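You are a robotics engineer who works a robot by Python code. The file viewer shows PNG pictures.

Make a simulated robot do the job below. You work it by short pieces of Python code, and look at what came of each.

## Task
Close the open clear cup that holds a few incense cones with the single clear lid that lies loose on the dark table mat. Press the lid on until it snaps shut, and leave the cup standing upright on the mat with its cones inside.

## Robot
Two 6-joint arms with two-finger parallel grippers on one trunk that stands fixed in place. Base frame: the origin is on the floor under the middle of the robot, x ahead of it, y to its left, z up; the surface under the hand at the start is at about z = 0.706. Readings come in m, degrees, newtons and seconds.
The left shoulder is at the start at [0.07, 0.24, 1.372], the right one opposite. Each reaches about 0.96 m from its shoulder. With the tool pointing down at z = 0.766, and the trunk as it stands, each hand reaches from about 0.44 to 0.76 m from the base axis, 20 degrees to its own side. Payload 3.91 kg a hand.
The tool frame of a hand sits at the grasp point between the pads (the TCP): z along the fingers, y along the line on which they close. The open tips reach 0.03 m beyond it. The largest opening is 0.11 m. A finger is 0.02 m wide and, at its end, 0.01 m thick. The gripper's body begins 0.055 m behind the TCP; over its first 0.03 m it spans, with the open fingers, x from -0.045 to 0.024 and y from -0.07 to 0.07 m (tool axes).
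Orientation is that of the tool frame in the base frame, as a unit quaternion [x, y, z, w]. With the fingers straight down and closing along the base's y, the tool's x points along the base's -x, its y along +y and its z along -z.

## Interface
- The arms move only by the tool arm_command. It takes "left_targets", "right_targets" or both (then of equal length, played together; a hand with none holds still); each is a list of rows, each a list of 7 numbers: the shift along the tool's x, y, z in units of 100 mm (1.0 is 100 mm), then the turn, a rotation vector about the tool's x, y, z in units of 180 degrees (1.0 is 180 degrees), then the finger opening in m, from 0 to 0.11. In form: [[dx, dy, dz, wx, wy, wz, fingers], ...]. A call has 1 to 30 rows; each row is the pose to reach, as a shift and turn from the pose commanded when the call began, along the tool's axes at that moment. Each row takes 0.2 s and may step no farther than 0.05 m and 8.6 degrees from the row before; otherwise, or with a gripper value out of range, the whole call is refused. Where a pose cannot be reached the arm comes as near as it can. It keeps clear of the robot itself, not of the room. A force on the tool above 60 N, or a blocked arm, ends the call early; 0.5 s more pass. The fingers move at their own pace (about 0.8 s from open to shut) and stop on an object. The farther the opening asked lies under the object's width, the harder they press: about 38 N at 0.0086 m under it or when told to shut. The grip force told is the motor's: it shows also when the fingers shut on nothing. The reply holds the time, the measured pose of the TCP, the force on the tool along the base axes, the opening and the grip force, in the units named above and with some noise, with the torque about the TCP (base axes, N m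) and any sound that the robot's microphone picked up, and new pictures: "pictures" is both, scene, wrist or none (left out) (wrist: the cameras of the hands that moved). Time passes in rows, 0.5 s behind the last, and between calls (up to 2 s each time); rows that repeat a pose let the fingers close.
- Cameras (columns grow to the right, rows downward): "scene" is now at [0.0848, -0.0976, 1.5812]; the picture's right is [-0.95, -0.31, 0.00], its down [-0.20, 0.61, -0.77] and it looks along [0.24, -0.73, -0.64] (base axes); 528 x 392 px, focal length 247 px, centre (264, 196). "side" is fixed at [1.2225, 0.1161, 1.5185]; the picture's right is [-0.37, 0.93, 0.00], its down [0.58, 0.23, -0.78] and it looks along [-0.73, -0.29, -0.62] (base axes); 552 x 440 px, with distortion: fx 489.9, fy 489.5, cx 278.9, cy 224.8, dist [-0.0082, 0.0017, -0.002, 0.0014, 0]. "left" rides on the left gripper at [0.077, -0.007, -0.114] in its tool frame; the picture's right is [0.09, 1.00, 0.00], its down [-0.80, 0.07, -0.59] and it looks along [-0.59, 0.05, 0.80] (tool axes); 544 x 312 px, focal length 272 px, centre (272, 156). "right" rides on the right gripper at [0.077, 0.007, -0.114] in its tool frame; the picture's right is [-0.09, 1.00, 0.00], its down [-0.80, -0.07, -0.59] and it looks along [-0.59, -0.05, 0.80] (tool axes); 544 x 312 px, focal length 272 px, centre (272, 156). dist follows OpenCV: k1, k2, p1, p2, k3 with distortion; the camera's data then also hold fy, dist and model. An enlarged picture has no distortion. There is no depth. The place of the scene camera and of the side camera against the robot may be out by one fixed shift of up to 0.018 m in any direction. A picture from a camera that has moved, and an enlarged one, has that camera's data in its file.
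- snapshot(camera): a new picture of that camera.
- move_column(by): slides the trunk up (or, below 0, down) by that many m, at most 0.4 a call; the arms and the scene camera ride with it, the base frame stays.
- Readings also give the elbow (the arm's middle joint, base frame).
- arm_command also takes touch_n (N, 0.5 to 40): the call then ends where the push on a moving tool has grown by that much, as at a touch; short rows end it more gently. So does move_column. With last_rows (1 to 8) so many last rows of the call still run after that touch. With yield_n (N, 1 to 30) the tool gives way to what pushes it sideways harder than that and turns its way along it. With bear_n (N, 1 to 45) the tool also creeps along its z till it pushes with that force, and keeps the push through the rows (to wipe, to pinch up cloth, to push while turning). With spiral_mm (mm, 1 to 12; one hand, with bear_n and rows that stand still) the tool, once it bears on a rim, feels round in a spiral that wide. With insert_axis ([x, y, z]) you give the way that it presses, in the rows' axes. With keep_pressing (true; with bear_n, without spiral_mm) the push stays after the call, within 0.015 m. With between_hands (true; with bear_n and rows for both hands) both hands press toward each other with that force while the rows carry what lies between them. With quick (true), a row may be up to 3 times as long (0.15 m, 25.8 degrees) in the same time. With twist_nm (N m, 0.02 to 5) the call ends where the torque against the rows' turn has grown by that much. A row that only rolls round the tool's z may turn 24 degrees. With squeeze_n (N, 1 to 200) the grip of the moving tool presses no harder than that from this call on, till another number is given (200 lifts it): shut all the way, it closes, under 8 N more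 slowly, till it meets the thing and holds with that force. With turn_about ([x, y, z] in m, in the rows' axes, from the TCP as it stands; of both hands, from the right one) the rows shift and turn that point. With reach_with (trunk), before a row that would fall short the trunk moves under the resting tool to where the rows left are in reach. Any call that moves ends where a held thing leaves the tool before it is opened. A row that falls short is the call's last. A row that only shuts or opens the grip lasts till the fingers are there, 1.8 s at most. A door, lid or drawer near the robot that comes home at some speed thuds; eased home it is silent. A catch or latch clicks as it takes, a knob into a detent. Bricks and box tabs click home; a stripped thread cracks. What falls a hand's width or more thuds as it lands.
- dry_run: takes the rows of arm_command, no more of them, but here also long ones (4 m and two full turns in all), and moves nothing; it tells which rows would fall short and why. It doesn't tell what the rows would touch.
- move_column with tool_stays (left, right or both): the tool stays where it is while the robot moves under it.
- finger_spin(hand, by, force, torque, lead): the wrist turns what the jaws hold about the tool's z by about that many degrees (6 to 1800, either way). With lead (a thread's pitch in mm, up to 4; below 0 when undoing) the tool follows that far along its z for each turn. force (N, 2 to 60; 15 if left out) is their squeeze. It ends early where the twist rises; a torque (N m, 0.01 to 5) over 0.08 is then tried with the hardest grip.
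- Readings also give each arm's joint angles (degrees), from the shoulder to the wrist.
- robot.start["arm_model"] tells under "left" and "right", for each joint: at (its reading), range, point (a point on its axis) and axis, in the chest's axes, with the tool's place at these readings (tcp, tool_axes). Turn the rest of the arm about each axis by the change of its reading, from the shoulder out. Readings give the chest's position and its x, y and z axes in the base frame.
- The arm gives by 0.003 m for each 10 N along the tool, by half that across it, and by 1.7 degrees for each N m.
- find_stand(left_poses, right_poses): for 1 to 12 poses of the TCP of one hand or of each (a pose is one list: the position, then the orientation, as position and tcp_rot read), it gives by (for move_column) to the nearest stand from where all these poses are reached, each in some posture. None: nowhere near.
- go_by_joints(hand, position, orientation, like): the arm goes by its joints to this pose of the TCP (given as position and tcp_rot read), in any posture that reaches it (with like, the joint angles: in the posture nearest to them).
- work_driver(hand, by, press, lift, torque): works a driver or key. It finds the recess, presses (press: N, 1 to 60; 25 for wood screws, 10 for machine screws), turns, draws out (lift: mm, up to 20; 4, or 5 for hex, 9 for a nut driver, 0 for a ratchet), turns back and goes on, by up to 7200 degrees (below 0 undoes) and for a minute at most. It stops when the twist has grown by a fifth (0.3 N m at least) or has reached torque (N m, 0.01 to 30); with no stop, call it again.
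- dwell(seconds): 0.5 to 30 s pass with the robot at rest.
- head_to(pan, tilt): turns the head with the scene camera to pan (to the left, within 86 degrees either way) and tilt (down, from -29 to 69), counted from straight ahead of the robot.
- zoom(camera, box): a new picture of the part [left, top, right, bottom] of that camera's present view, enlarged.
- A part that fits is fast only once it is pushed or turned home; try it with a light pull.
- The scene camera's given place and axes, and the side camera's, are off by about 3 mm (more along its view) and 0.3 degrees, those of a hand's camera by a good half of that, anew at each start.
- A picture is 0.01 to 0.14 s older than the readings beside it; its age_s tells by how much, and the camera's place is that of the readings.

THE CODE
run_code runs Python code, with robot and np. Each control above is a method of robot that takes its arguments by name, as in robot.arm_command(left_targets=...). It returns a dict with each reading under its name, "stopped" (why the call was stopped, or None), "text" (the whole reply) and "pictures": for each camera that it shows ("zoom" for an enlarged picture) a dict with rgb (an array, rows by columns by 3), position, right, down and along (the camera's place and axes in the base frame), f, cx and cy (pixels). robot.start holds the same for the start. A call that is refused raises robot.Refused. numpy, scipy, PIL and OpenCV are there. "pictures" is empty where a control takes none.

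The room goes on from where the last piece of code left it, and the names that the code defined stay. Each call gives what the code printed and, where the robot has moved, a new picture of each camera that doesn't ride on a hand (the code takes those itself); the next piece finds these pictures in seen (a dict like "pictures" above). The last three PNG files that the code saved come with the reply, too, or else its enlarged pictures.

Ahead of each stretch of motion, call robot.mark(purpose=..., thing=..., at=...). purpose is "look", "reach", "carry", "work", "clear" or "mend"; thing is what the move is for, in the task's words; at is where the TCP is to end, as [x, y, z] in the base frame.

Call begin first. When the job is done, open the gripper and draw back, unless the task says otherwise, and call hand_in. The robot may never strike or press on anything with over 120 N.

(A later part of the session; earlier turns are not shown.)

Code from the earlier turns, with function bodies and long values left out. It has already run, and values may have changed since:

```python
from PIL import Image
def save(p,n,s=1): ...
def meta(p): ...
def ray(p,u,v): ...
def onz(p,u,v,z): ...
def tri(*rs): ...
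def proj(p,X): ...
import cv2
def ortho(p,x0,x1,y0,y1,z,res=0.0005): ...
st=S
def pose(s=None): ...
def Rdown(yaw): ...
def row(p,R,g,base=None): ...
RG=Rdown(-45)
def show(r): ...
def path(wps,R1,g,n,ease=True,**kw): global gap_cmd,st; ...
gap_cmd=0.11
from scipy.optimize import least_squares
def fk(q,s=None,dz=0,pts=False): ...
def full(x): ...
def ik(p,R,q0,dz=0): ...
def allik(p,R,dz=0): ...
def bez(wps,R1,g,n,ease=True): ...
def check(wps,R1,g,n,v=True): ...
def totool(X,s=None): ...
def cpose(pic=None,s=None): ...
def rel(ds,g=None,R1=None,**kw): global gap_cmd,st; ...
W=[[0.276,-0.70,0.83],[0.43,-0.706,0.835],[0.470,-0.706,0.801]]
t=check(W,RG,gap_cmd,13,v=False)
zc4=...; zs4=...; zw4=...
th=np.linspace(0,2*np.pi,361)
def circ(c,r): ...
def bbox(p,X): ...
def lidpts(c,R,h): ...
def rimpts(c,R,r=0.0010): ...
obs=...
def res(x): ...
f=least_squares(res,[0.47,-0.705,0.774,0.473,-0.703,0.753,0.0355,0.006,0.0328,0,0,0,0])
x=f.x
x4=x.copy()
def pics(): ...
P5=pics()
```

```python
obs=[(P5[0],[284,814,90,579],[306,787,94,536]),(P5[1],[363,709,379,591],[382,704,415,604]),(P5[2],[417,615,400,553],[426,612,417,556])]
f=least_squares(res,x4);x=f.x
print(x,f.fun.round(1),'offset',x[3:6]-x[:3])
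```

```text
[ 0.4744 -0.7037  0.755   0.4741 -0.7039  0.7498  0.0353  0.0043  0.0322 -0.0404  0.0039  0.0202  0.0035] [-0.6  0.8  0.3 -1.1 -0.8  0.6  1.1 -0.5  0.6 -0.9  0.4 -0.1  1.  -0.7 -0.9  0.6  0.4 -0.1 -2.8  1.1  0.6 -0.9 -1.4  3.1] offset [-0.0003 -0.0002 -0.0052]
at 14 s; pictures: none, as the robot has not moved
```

```python
robot.mark(purpose='work',thing='lid on the open cup',at=[0.4728,-0.7038,0.781])
zs=[-0.002,-0.004]+list(np.arange(-0.005,-0.0151,-0.001))
rel([[-0.0003,-0.0002,z] for z in zs],touch_n=20,pictures='wrist')
print(st['text'])
P6=pics();st6=st;print(cpose()[0])
```

```text
{'stopped': None, 'time': 16.9, 'right_position': [0.4722, -0.7037, 0.7799], 'right_tcp_rot': [0.383, 0.924, -0.001, 0.002], 'right_contact_force': [-1.4, 0.7, 13.7], 'right_ft_torque': [0.03, 0.02, 0.0], 'right_finger_gap': 0.0715, 'right_gripper_force': 15.1, 'right_joint angles': [19.0, 42.3, 0.0, 42.4, 41.8, -72.5, 13.6], 'right_elbow': [0.1855, -0.5131, 1.0933], "right joints allow a turn about the tool's z of": [160.0, -180.0]}
['heard: snap']
time: 16.9
left_position: [0.7227, 0.2404, 0.9578]
left_tcp_rot: [0.0, 1.0, 0.0, -0.001]
left_contact_force: [-0.1, 0.3, -0.7]
left_ft_torque: [-0.02, 0.02, 0.01]
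left_finger_gap: 0.1102
left_gripper_force: 0.0
left_joint angles: [43.5, 0.0, 0.0, 59.6, -0.1, -103.1, 0.0]
left_elbow: [0.3665, 0.2409, 1.0878]
right_position: [0.4722, -0.7037, 0.7799]
right_tcp_rot: [0.383, 0.924, -0.001, 0.002]
right_contact_force: [-1.4, 0.7, 13.7]
right_ft_torque: [0.03, 0.02, 0.0]
right_finger_gap: 0.0715
right_gripper_force: 15.1
right_joint angles: [19.0, 42.3, 0.0, 42.4, 41.8, -72.5, 13.6]
right_elbow: [0.1855, -0.5131, 1.0933]
right joints allow a turn about the tool's z of: [160.0, -180.0]
trunk travel left (down, up): [-0.867, 0.073]
chest position: [0.0024, 0.0021, 1.3712]
chest axes: [[1.0, 0.0, -0.0016], [0.0, 1.0, -0.0007], [0.0016, 0.0007, 1.0]]
head pan, tilt: [-71.9, 39.6]
heard: snap
[ 0.4718 -0.7018  0.7806]
at 17 s; pictures: scene, side, z1.png, z2.png, z3.png
```

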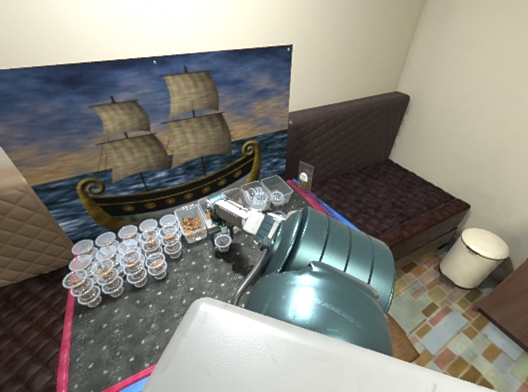

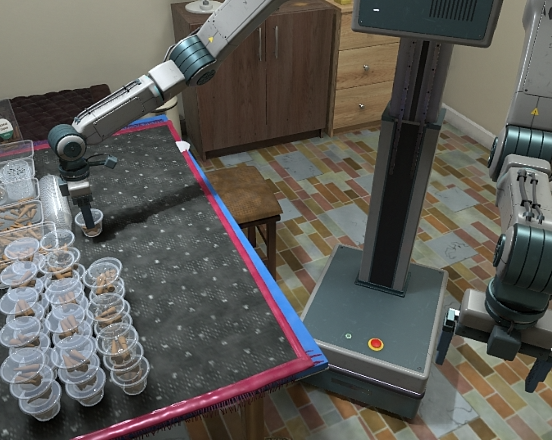

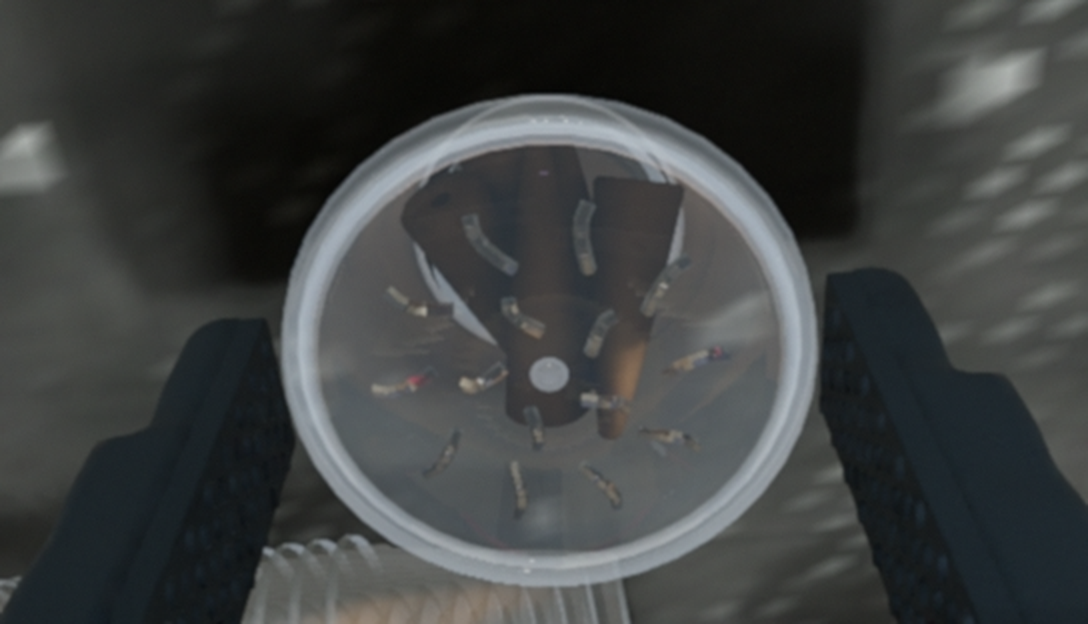

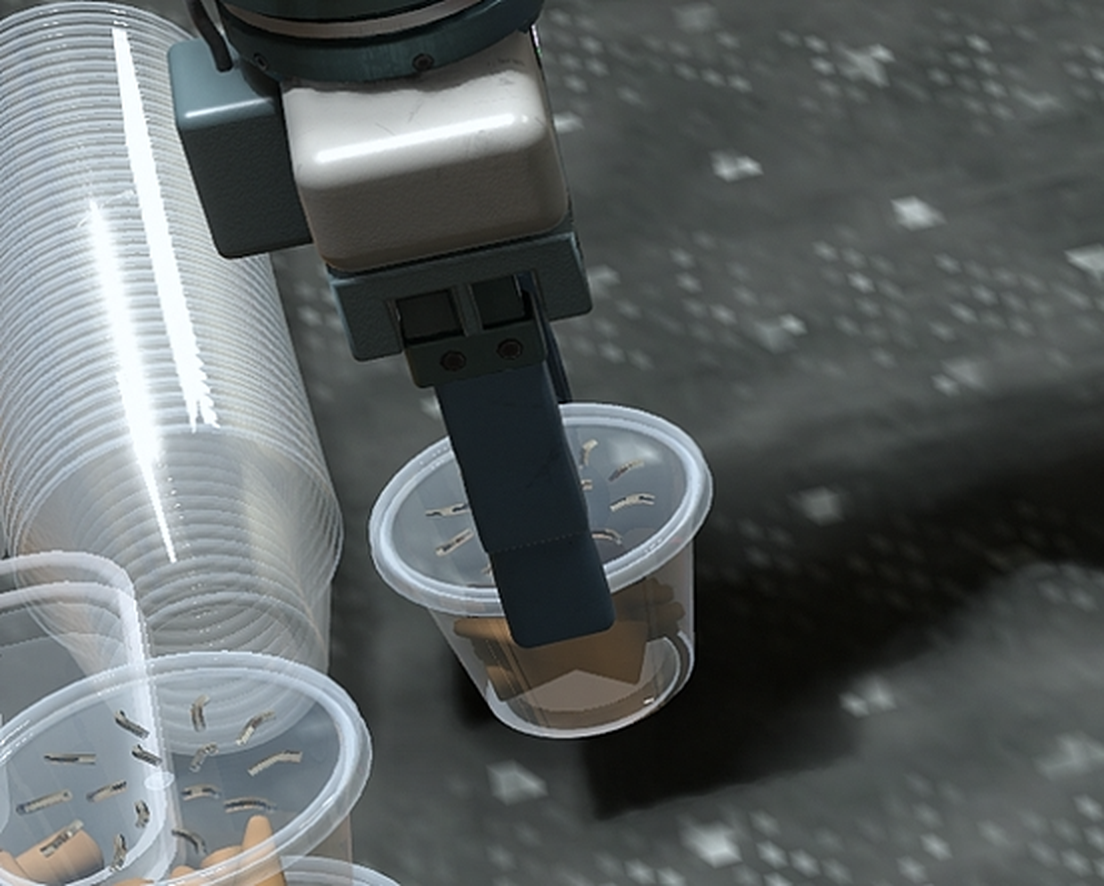

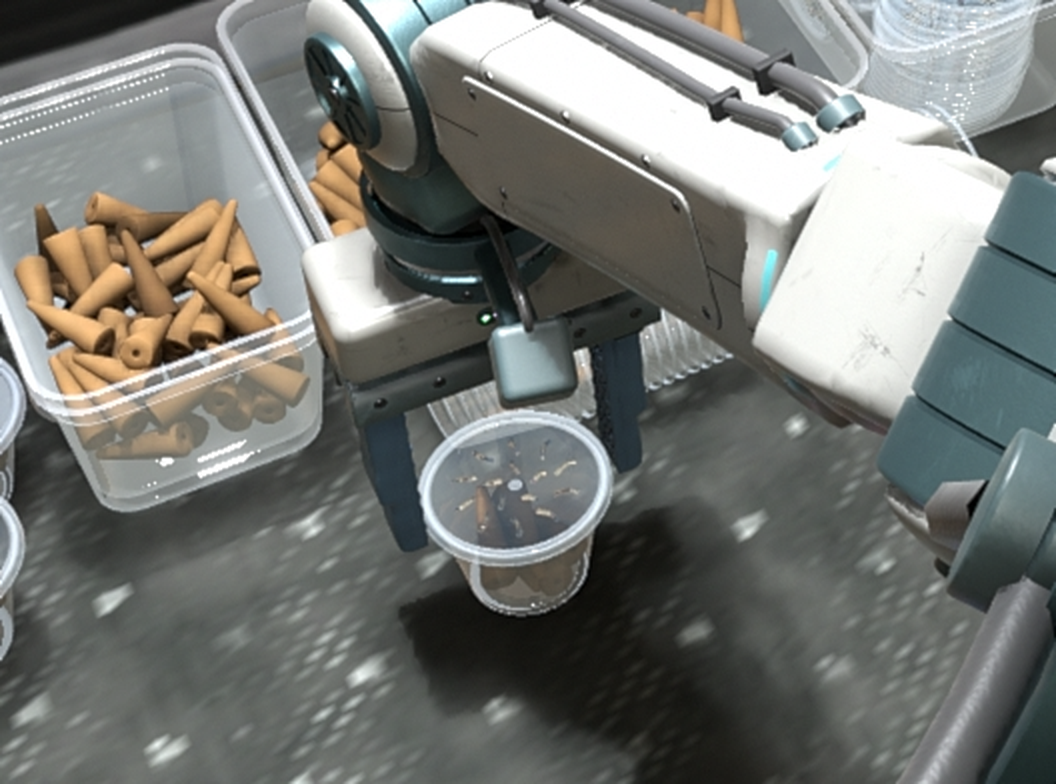

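```python
robot.mark(purpose='work',thing='lid on the cup (light pull to check)',at=[0.4725,-0.7035,0.786])
rel([[0,0,0.004],[0,0,0.008],[0,0,0.010]],pictures='wrist')
P7=pics();st7=st;print(cpose()[0])
```

```text
{'stopped': None, 'time': 17.9, 'right_position': [0.4739, -0.7045, 0.7838], 'right_tcp_rot': [0.384, 0.923, 0.001, 0.0], 'right_contact_force': [-0.4, -0.4, -0.5], 'right_ft_torque': [-0.01, 0.04, 0.04], 'right_finger_gap': 0.0713, 'right_gripper_force': 14.3, 'right_joint angles': [18.0, 42.8, 0.0, 44.4, 42.4, -73.4, 14.6], 'right_elbow': [0.1818, -0.5185, 1.0917], "right joints allow a turn about the tool's z of": [150.0, -180.0]}
[]
[ 0.472  -0.7039  0.7841]
at 18 s; pictures: scene, side, z1.png, z2.png, z3.png
```

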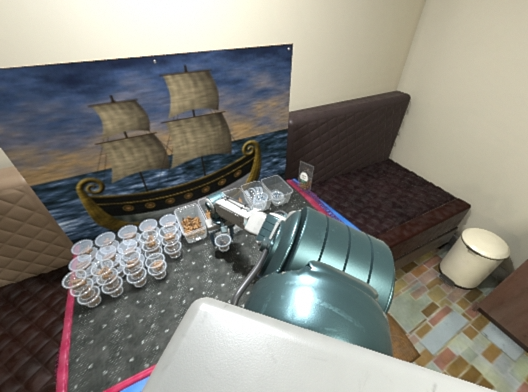

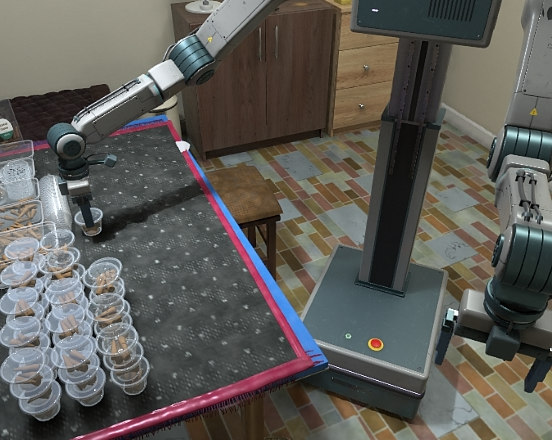

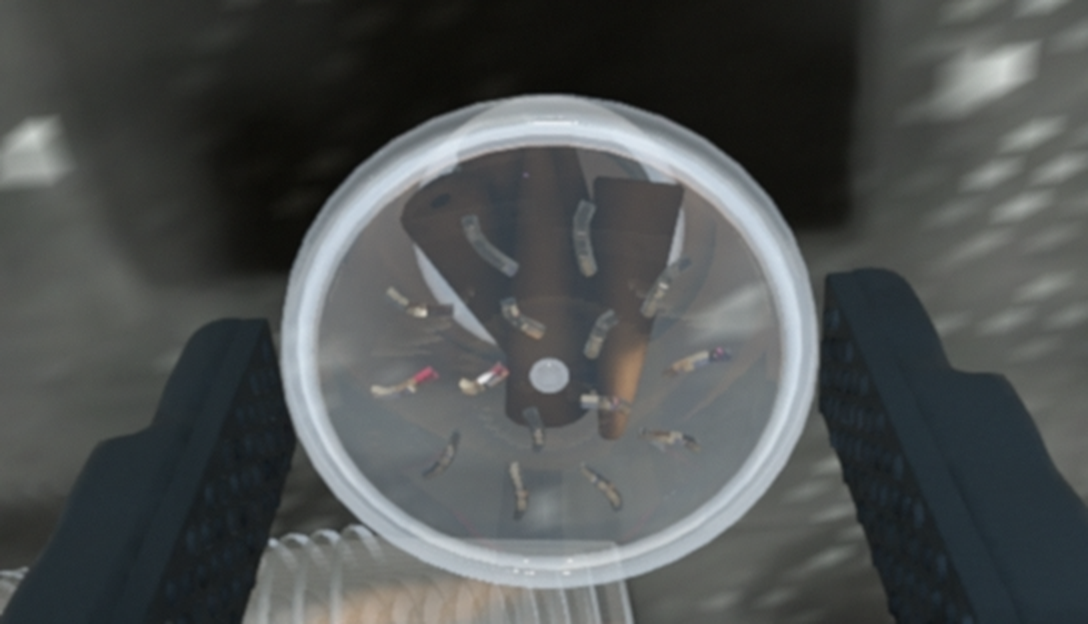

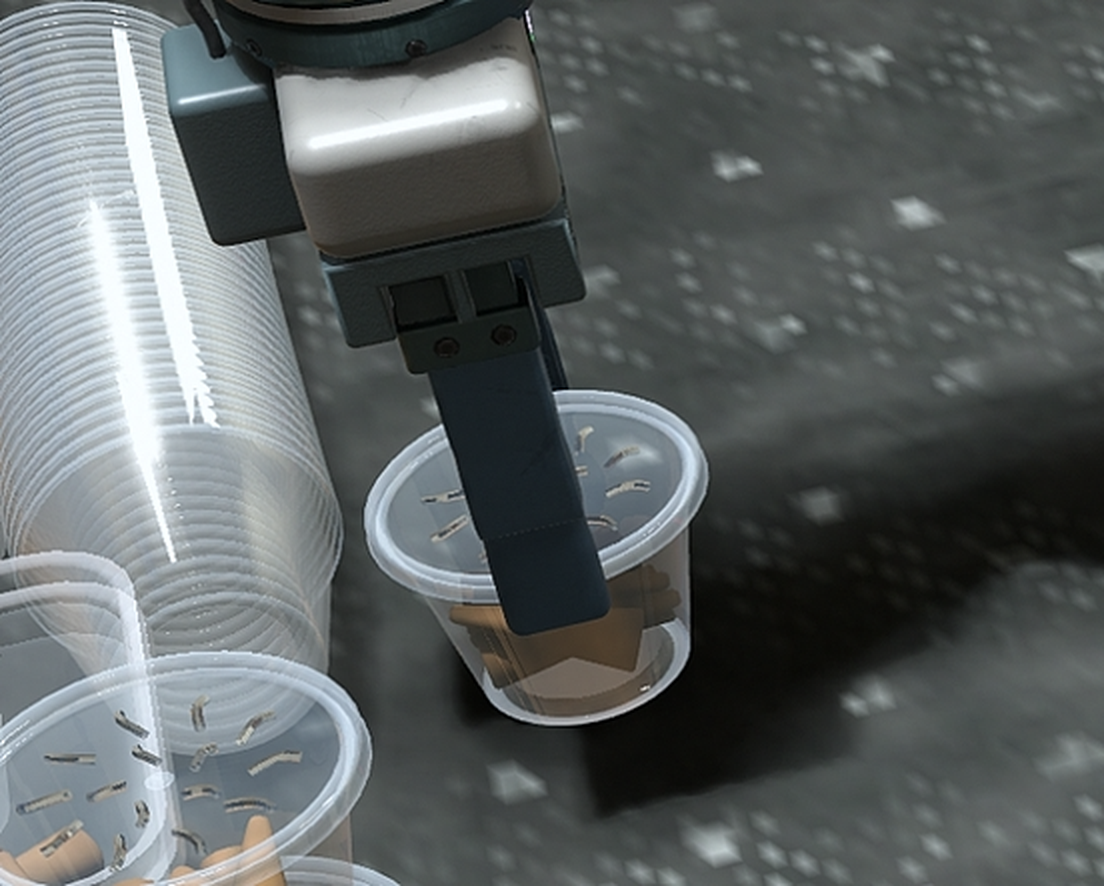

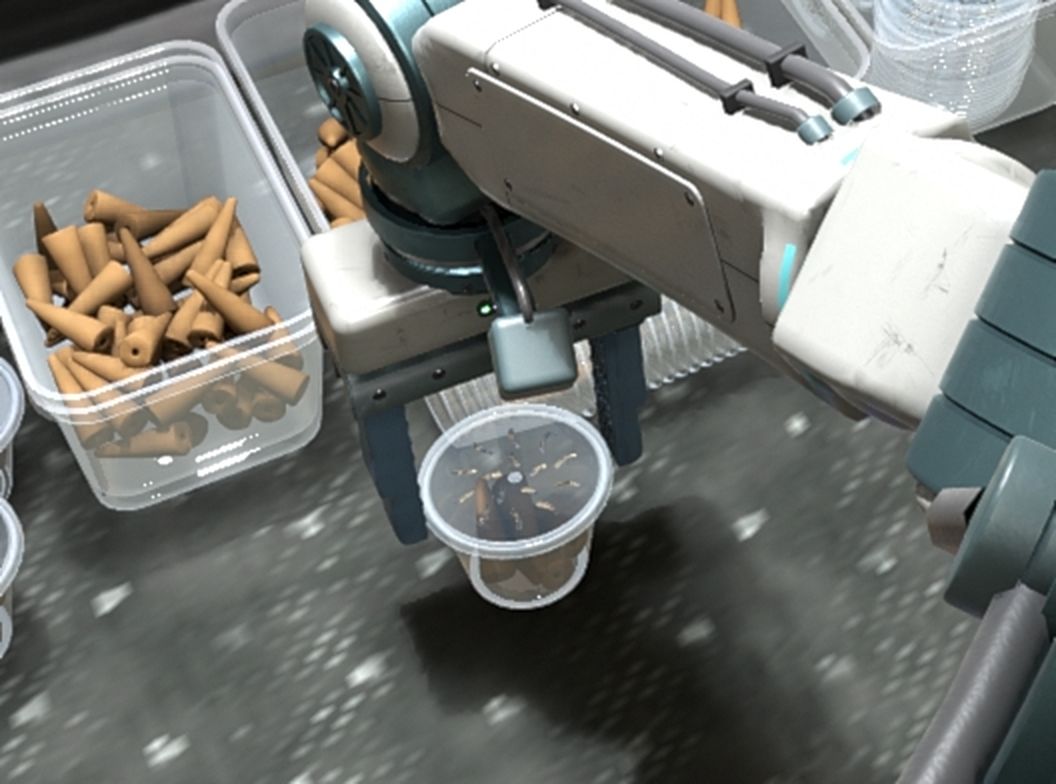

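```python
robot.mark(purpose='carry',thing='closed cup',at=[0.4728,-0.7038,0.780])
rel([[0,0,-0.002],[0,0,-0.0035],[0,0,-0.0046]],touch_n=3)
zz=robot.zoom(camera='side',box=[44,175,136,249])['pictures']['zoom']
if st['right_contact_force'][2]>0.3:
    robot.mark(purpose='clear',thing='closed cup',at=[0.463,-0.694,0.89])
    rel([[0,0,0]],g=0.095)
    rel([[0,0,0.008],[0,0,0.03],[-0.003,0.003,0.062],[-0.007,0.007,0.092],[-0.01,0.01,0.11]],pictures='wrist')
P8=pics()
```

```text
{'stopped': "stopped in row 3 (right hand): the force on the tool changed by as much as was asked; the commanded pose now lies on the row's line, as far along as the tool got", 'time': 19.3, 'right_position': [0.4726, -0.7044, 0.7803], 'right_tcp_rot': [0.383, 0.924, 0.001, 0.001], 'right_contact_force': [0.9, -0.4, 1.2], 'right_ft_torque': [0.0, 0.0, -0.01], 'right_finger_gap': 0.0713, 'right_gripper_force': 14.3, 'right_joint angles': [18.2, 42.6, 0.0, 43.8, 42.3, -73.0, 14.3], 'right_elbow': [0.1827, -0.5176, 1.0921], "right joints allow a turn about the tool's z of": [150.0, -180.0]}
["stopped in row 3 (right hand): the force on the tool changed by as much as was asked; the commanded pose now lies on the row's line, as far along as the tool got"]
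{'stopped': None, 'time': 20.1, 'right_position': [0.4719, -0.7048, 0.7773], 'right_tcp_rot': [0.383, 0.924, 0.002, 0.0], 'right_contact_force': [0.4, 0.4, 0.3], 'right_mean force': [0.12, 0.31, 0.66], 'right_ft_torque': [0.0, -0.02, 0.06], 'right_finger_gap': 0.0953, 'right_gripper_force': 0.0, 'right_joint angles': [18.3, 42.5, 0.0, 43.4, 42.3, -72.9, 14.1], 'right_elbow': [0.1831, -0.5171, 1.0912], "right joints allow a turn about the tool's z of": [150.0, -180.0]}
[]
{'stopped': None, 'time': 21.6, 'right_position': [0.4621, -0.6919, 0.8886], 'right_tcp_rot': [0.384, 0.923, 0.001, 0.002], 'right_contact_force': [0.2, 0.2, -0.5], 'right_ft_torque': [0.0, -0.01, -0.02], 'right_finger_gap': 0.0953, 'right_gripper_force': 0.0, 'right_joint angles': [7.7, 53.0, 0.0, 67.8, 52.7, -84.0, 27.4], 'right_elbow': [0.1241, -0.5661, 1.128], "right joints allow a turn about the tool's z of": [140.0, -200.0]}
[]
at 22 s; pictures: scene, side, z1.png, z2.png, z3.png
```

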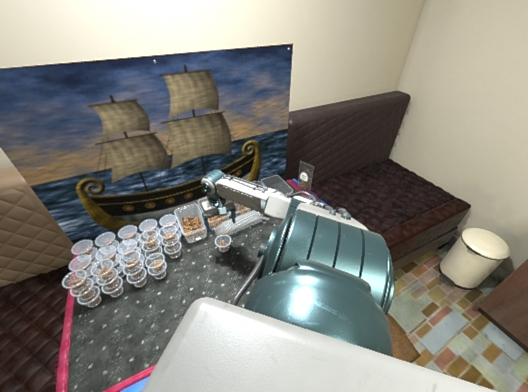

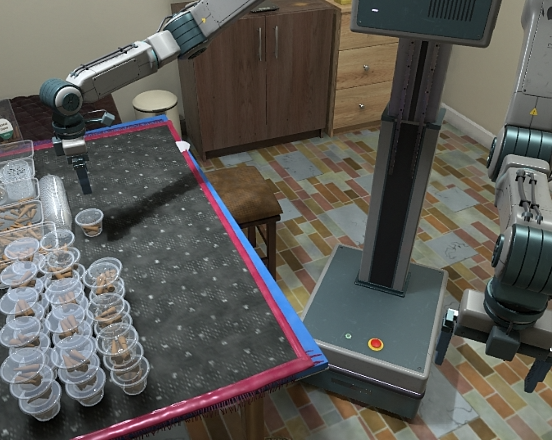

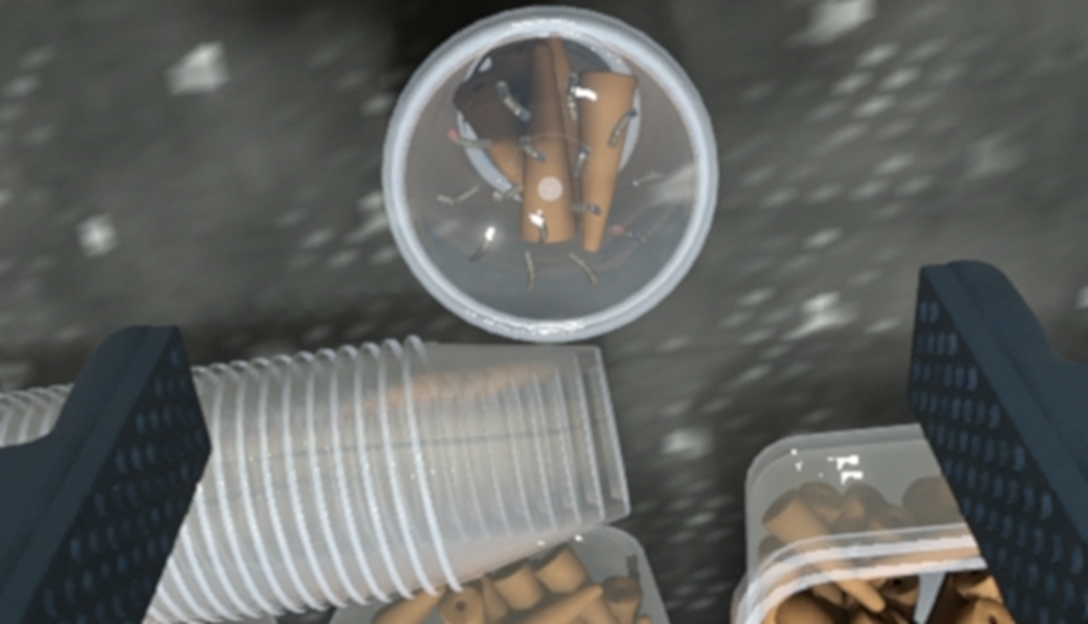

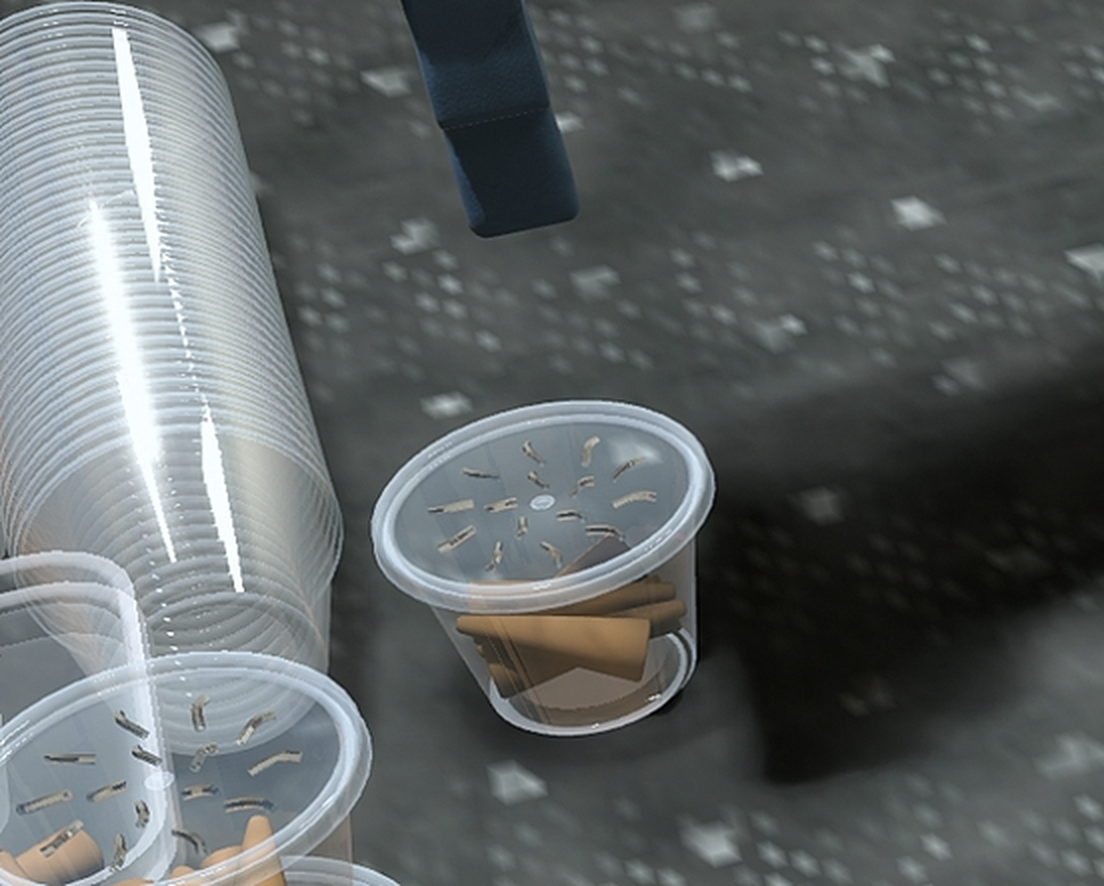

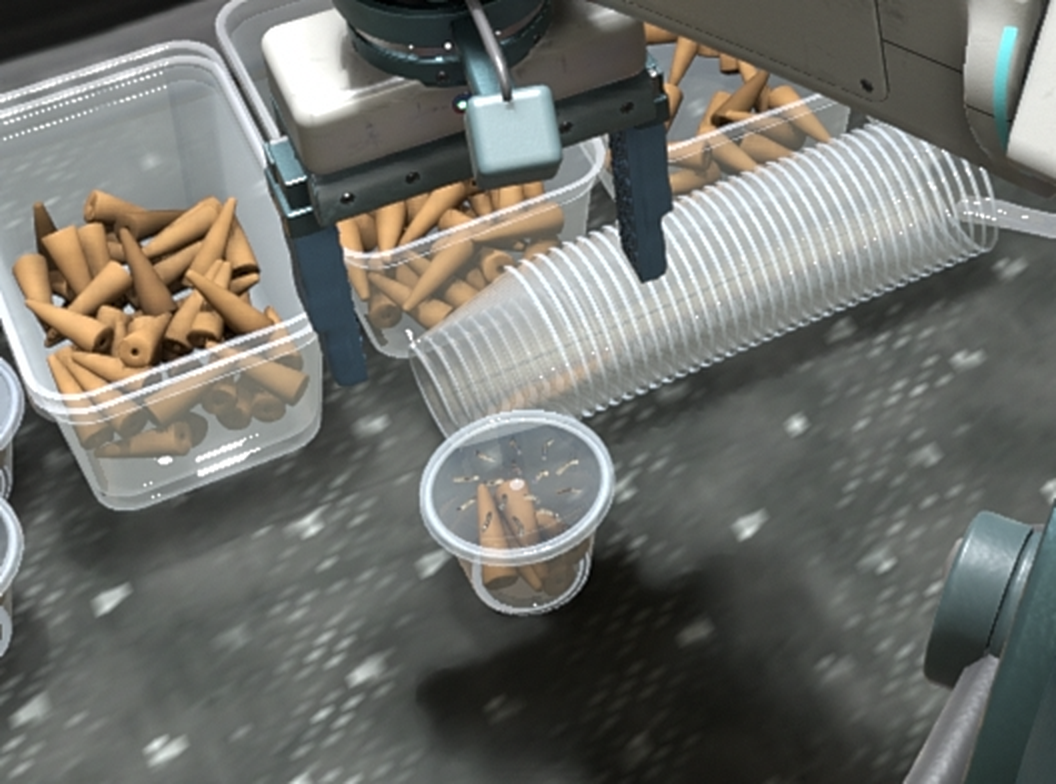

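Request:
hand_in()

```text
Handed in.
```

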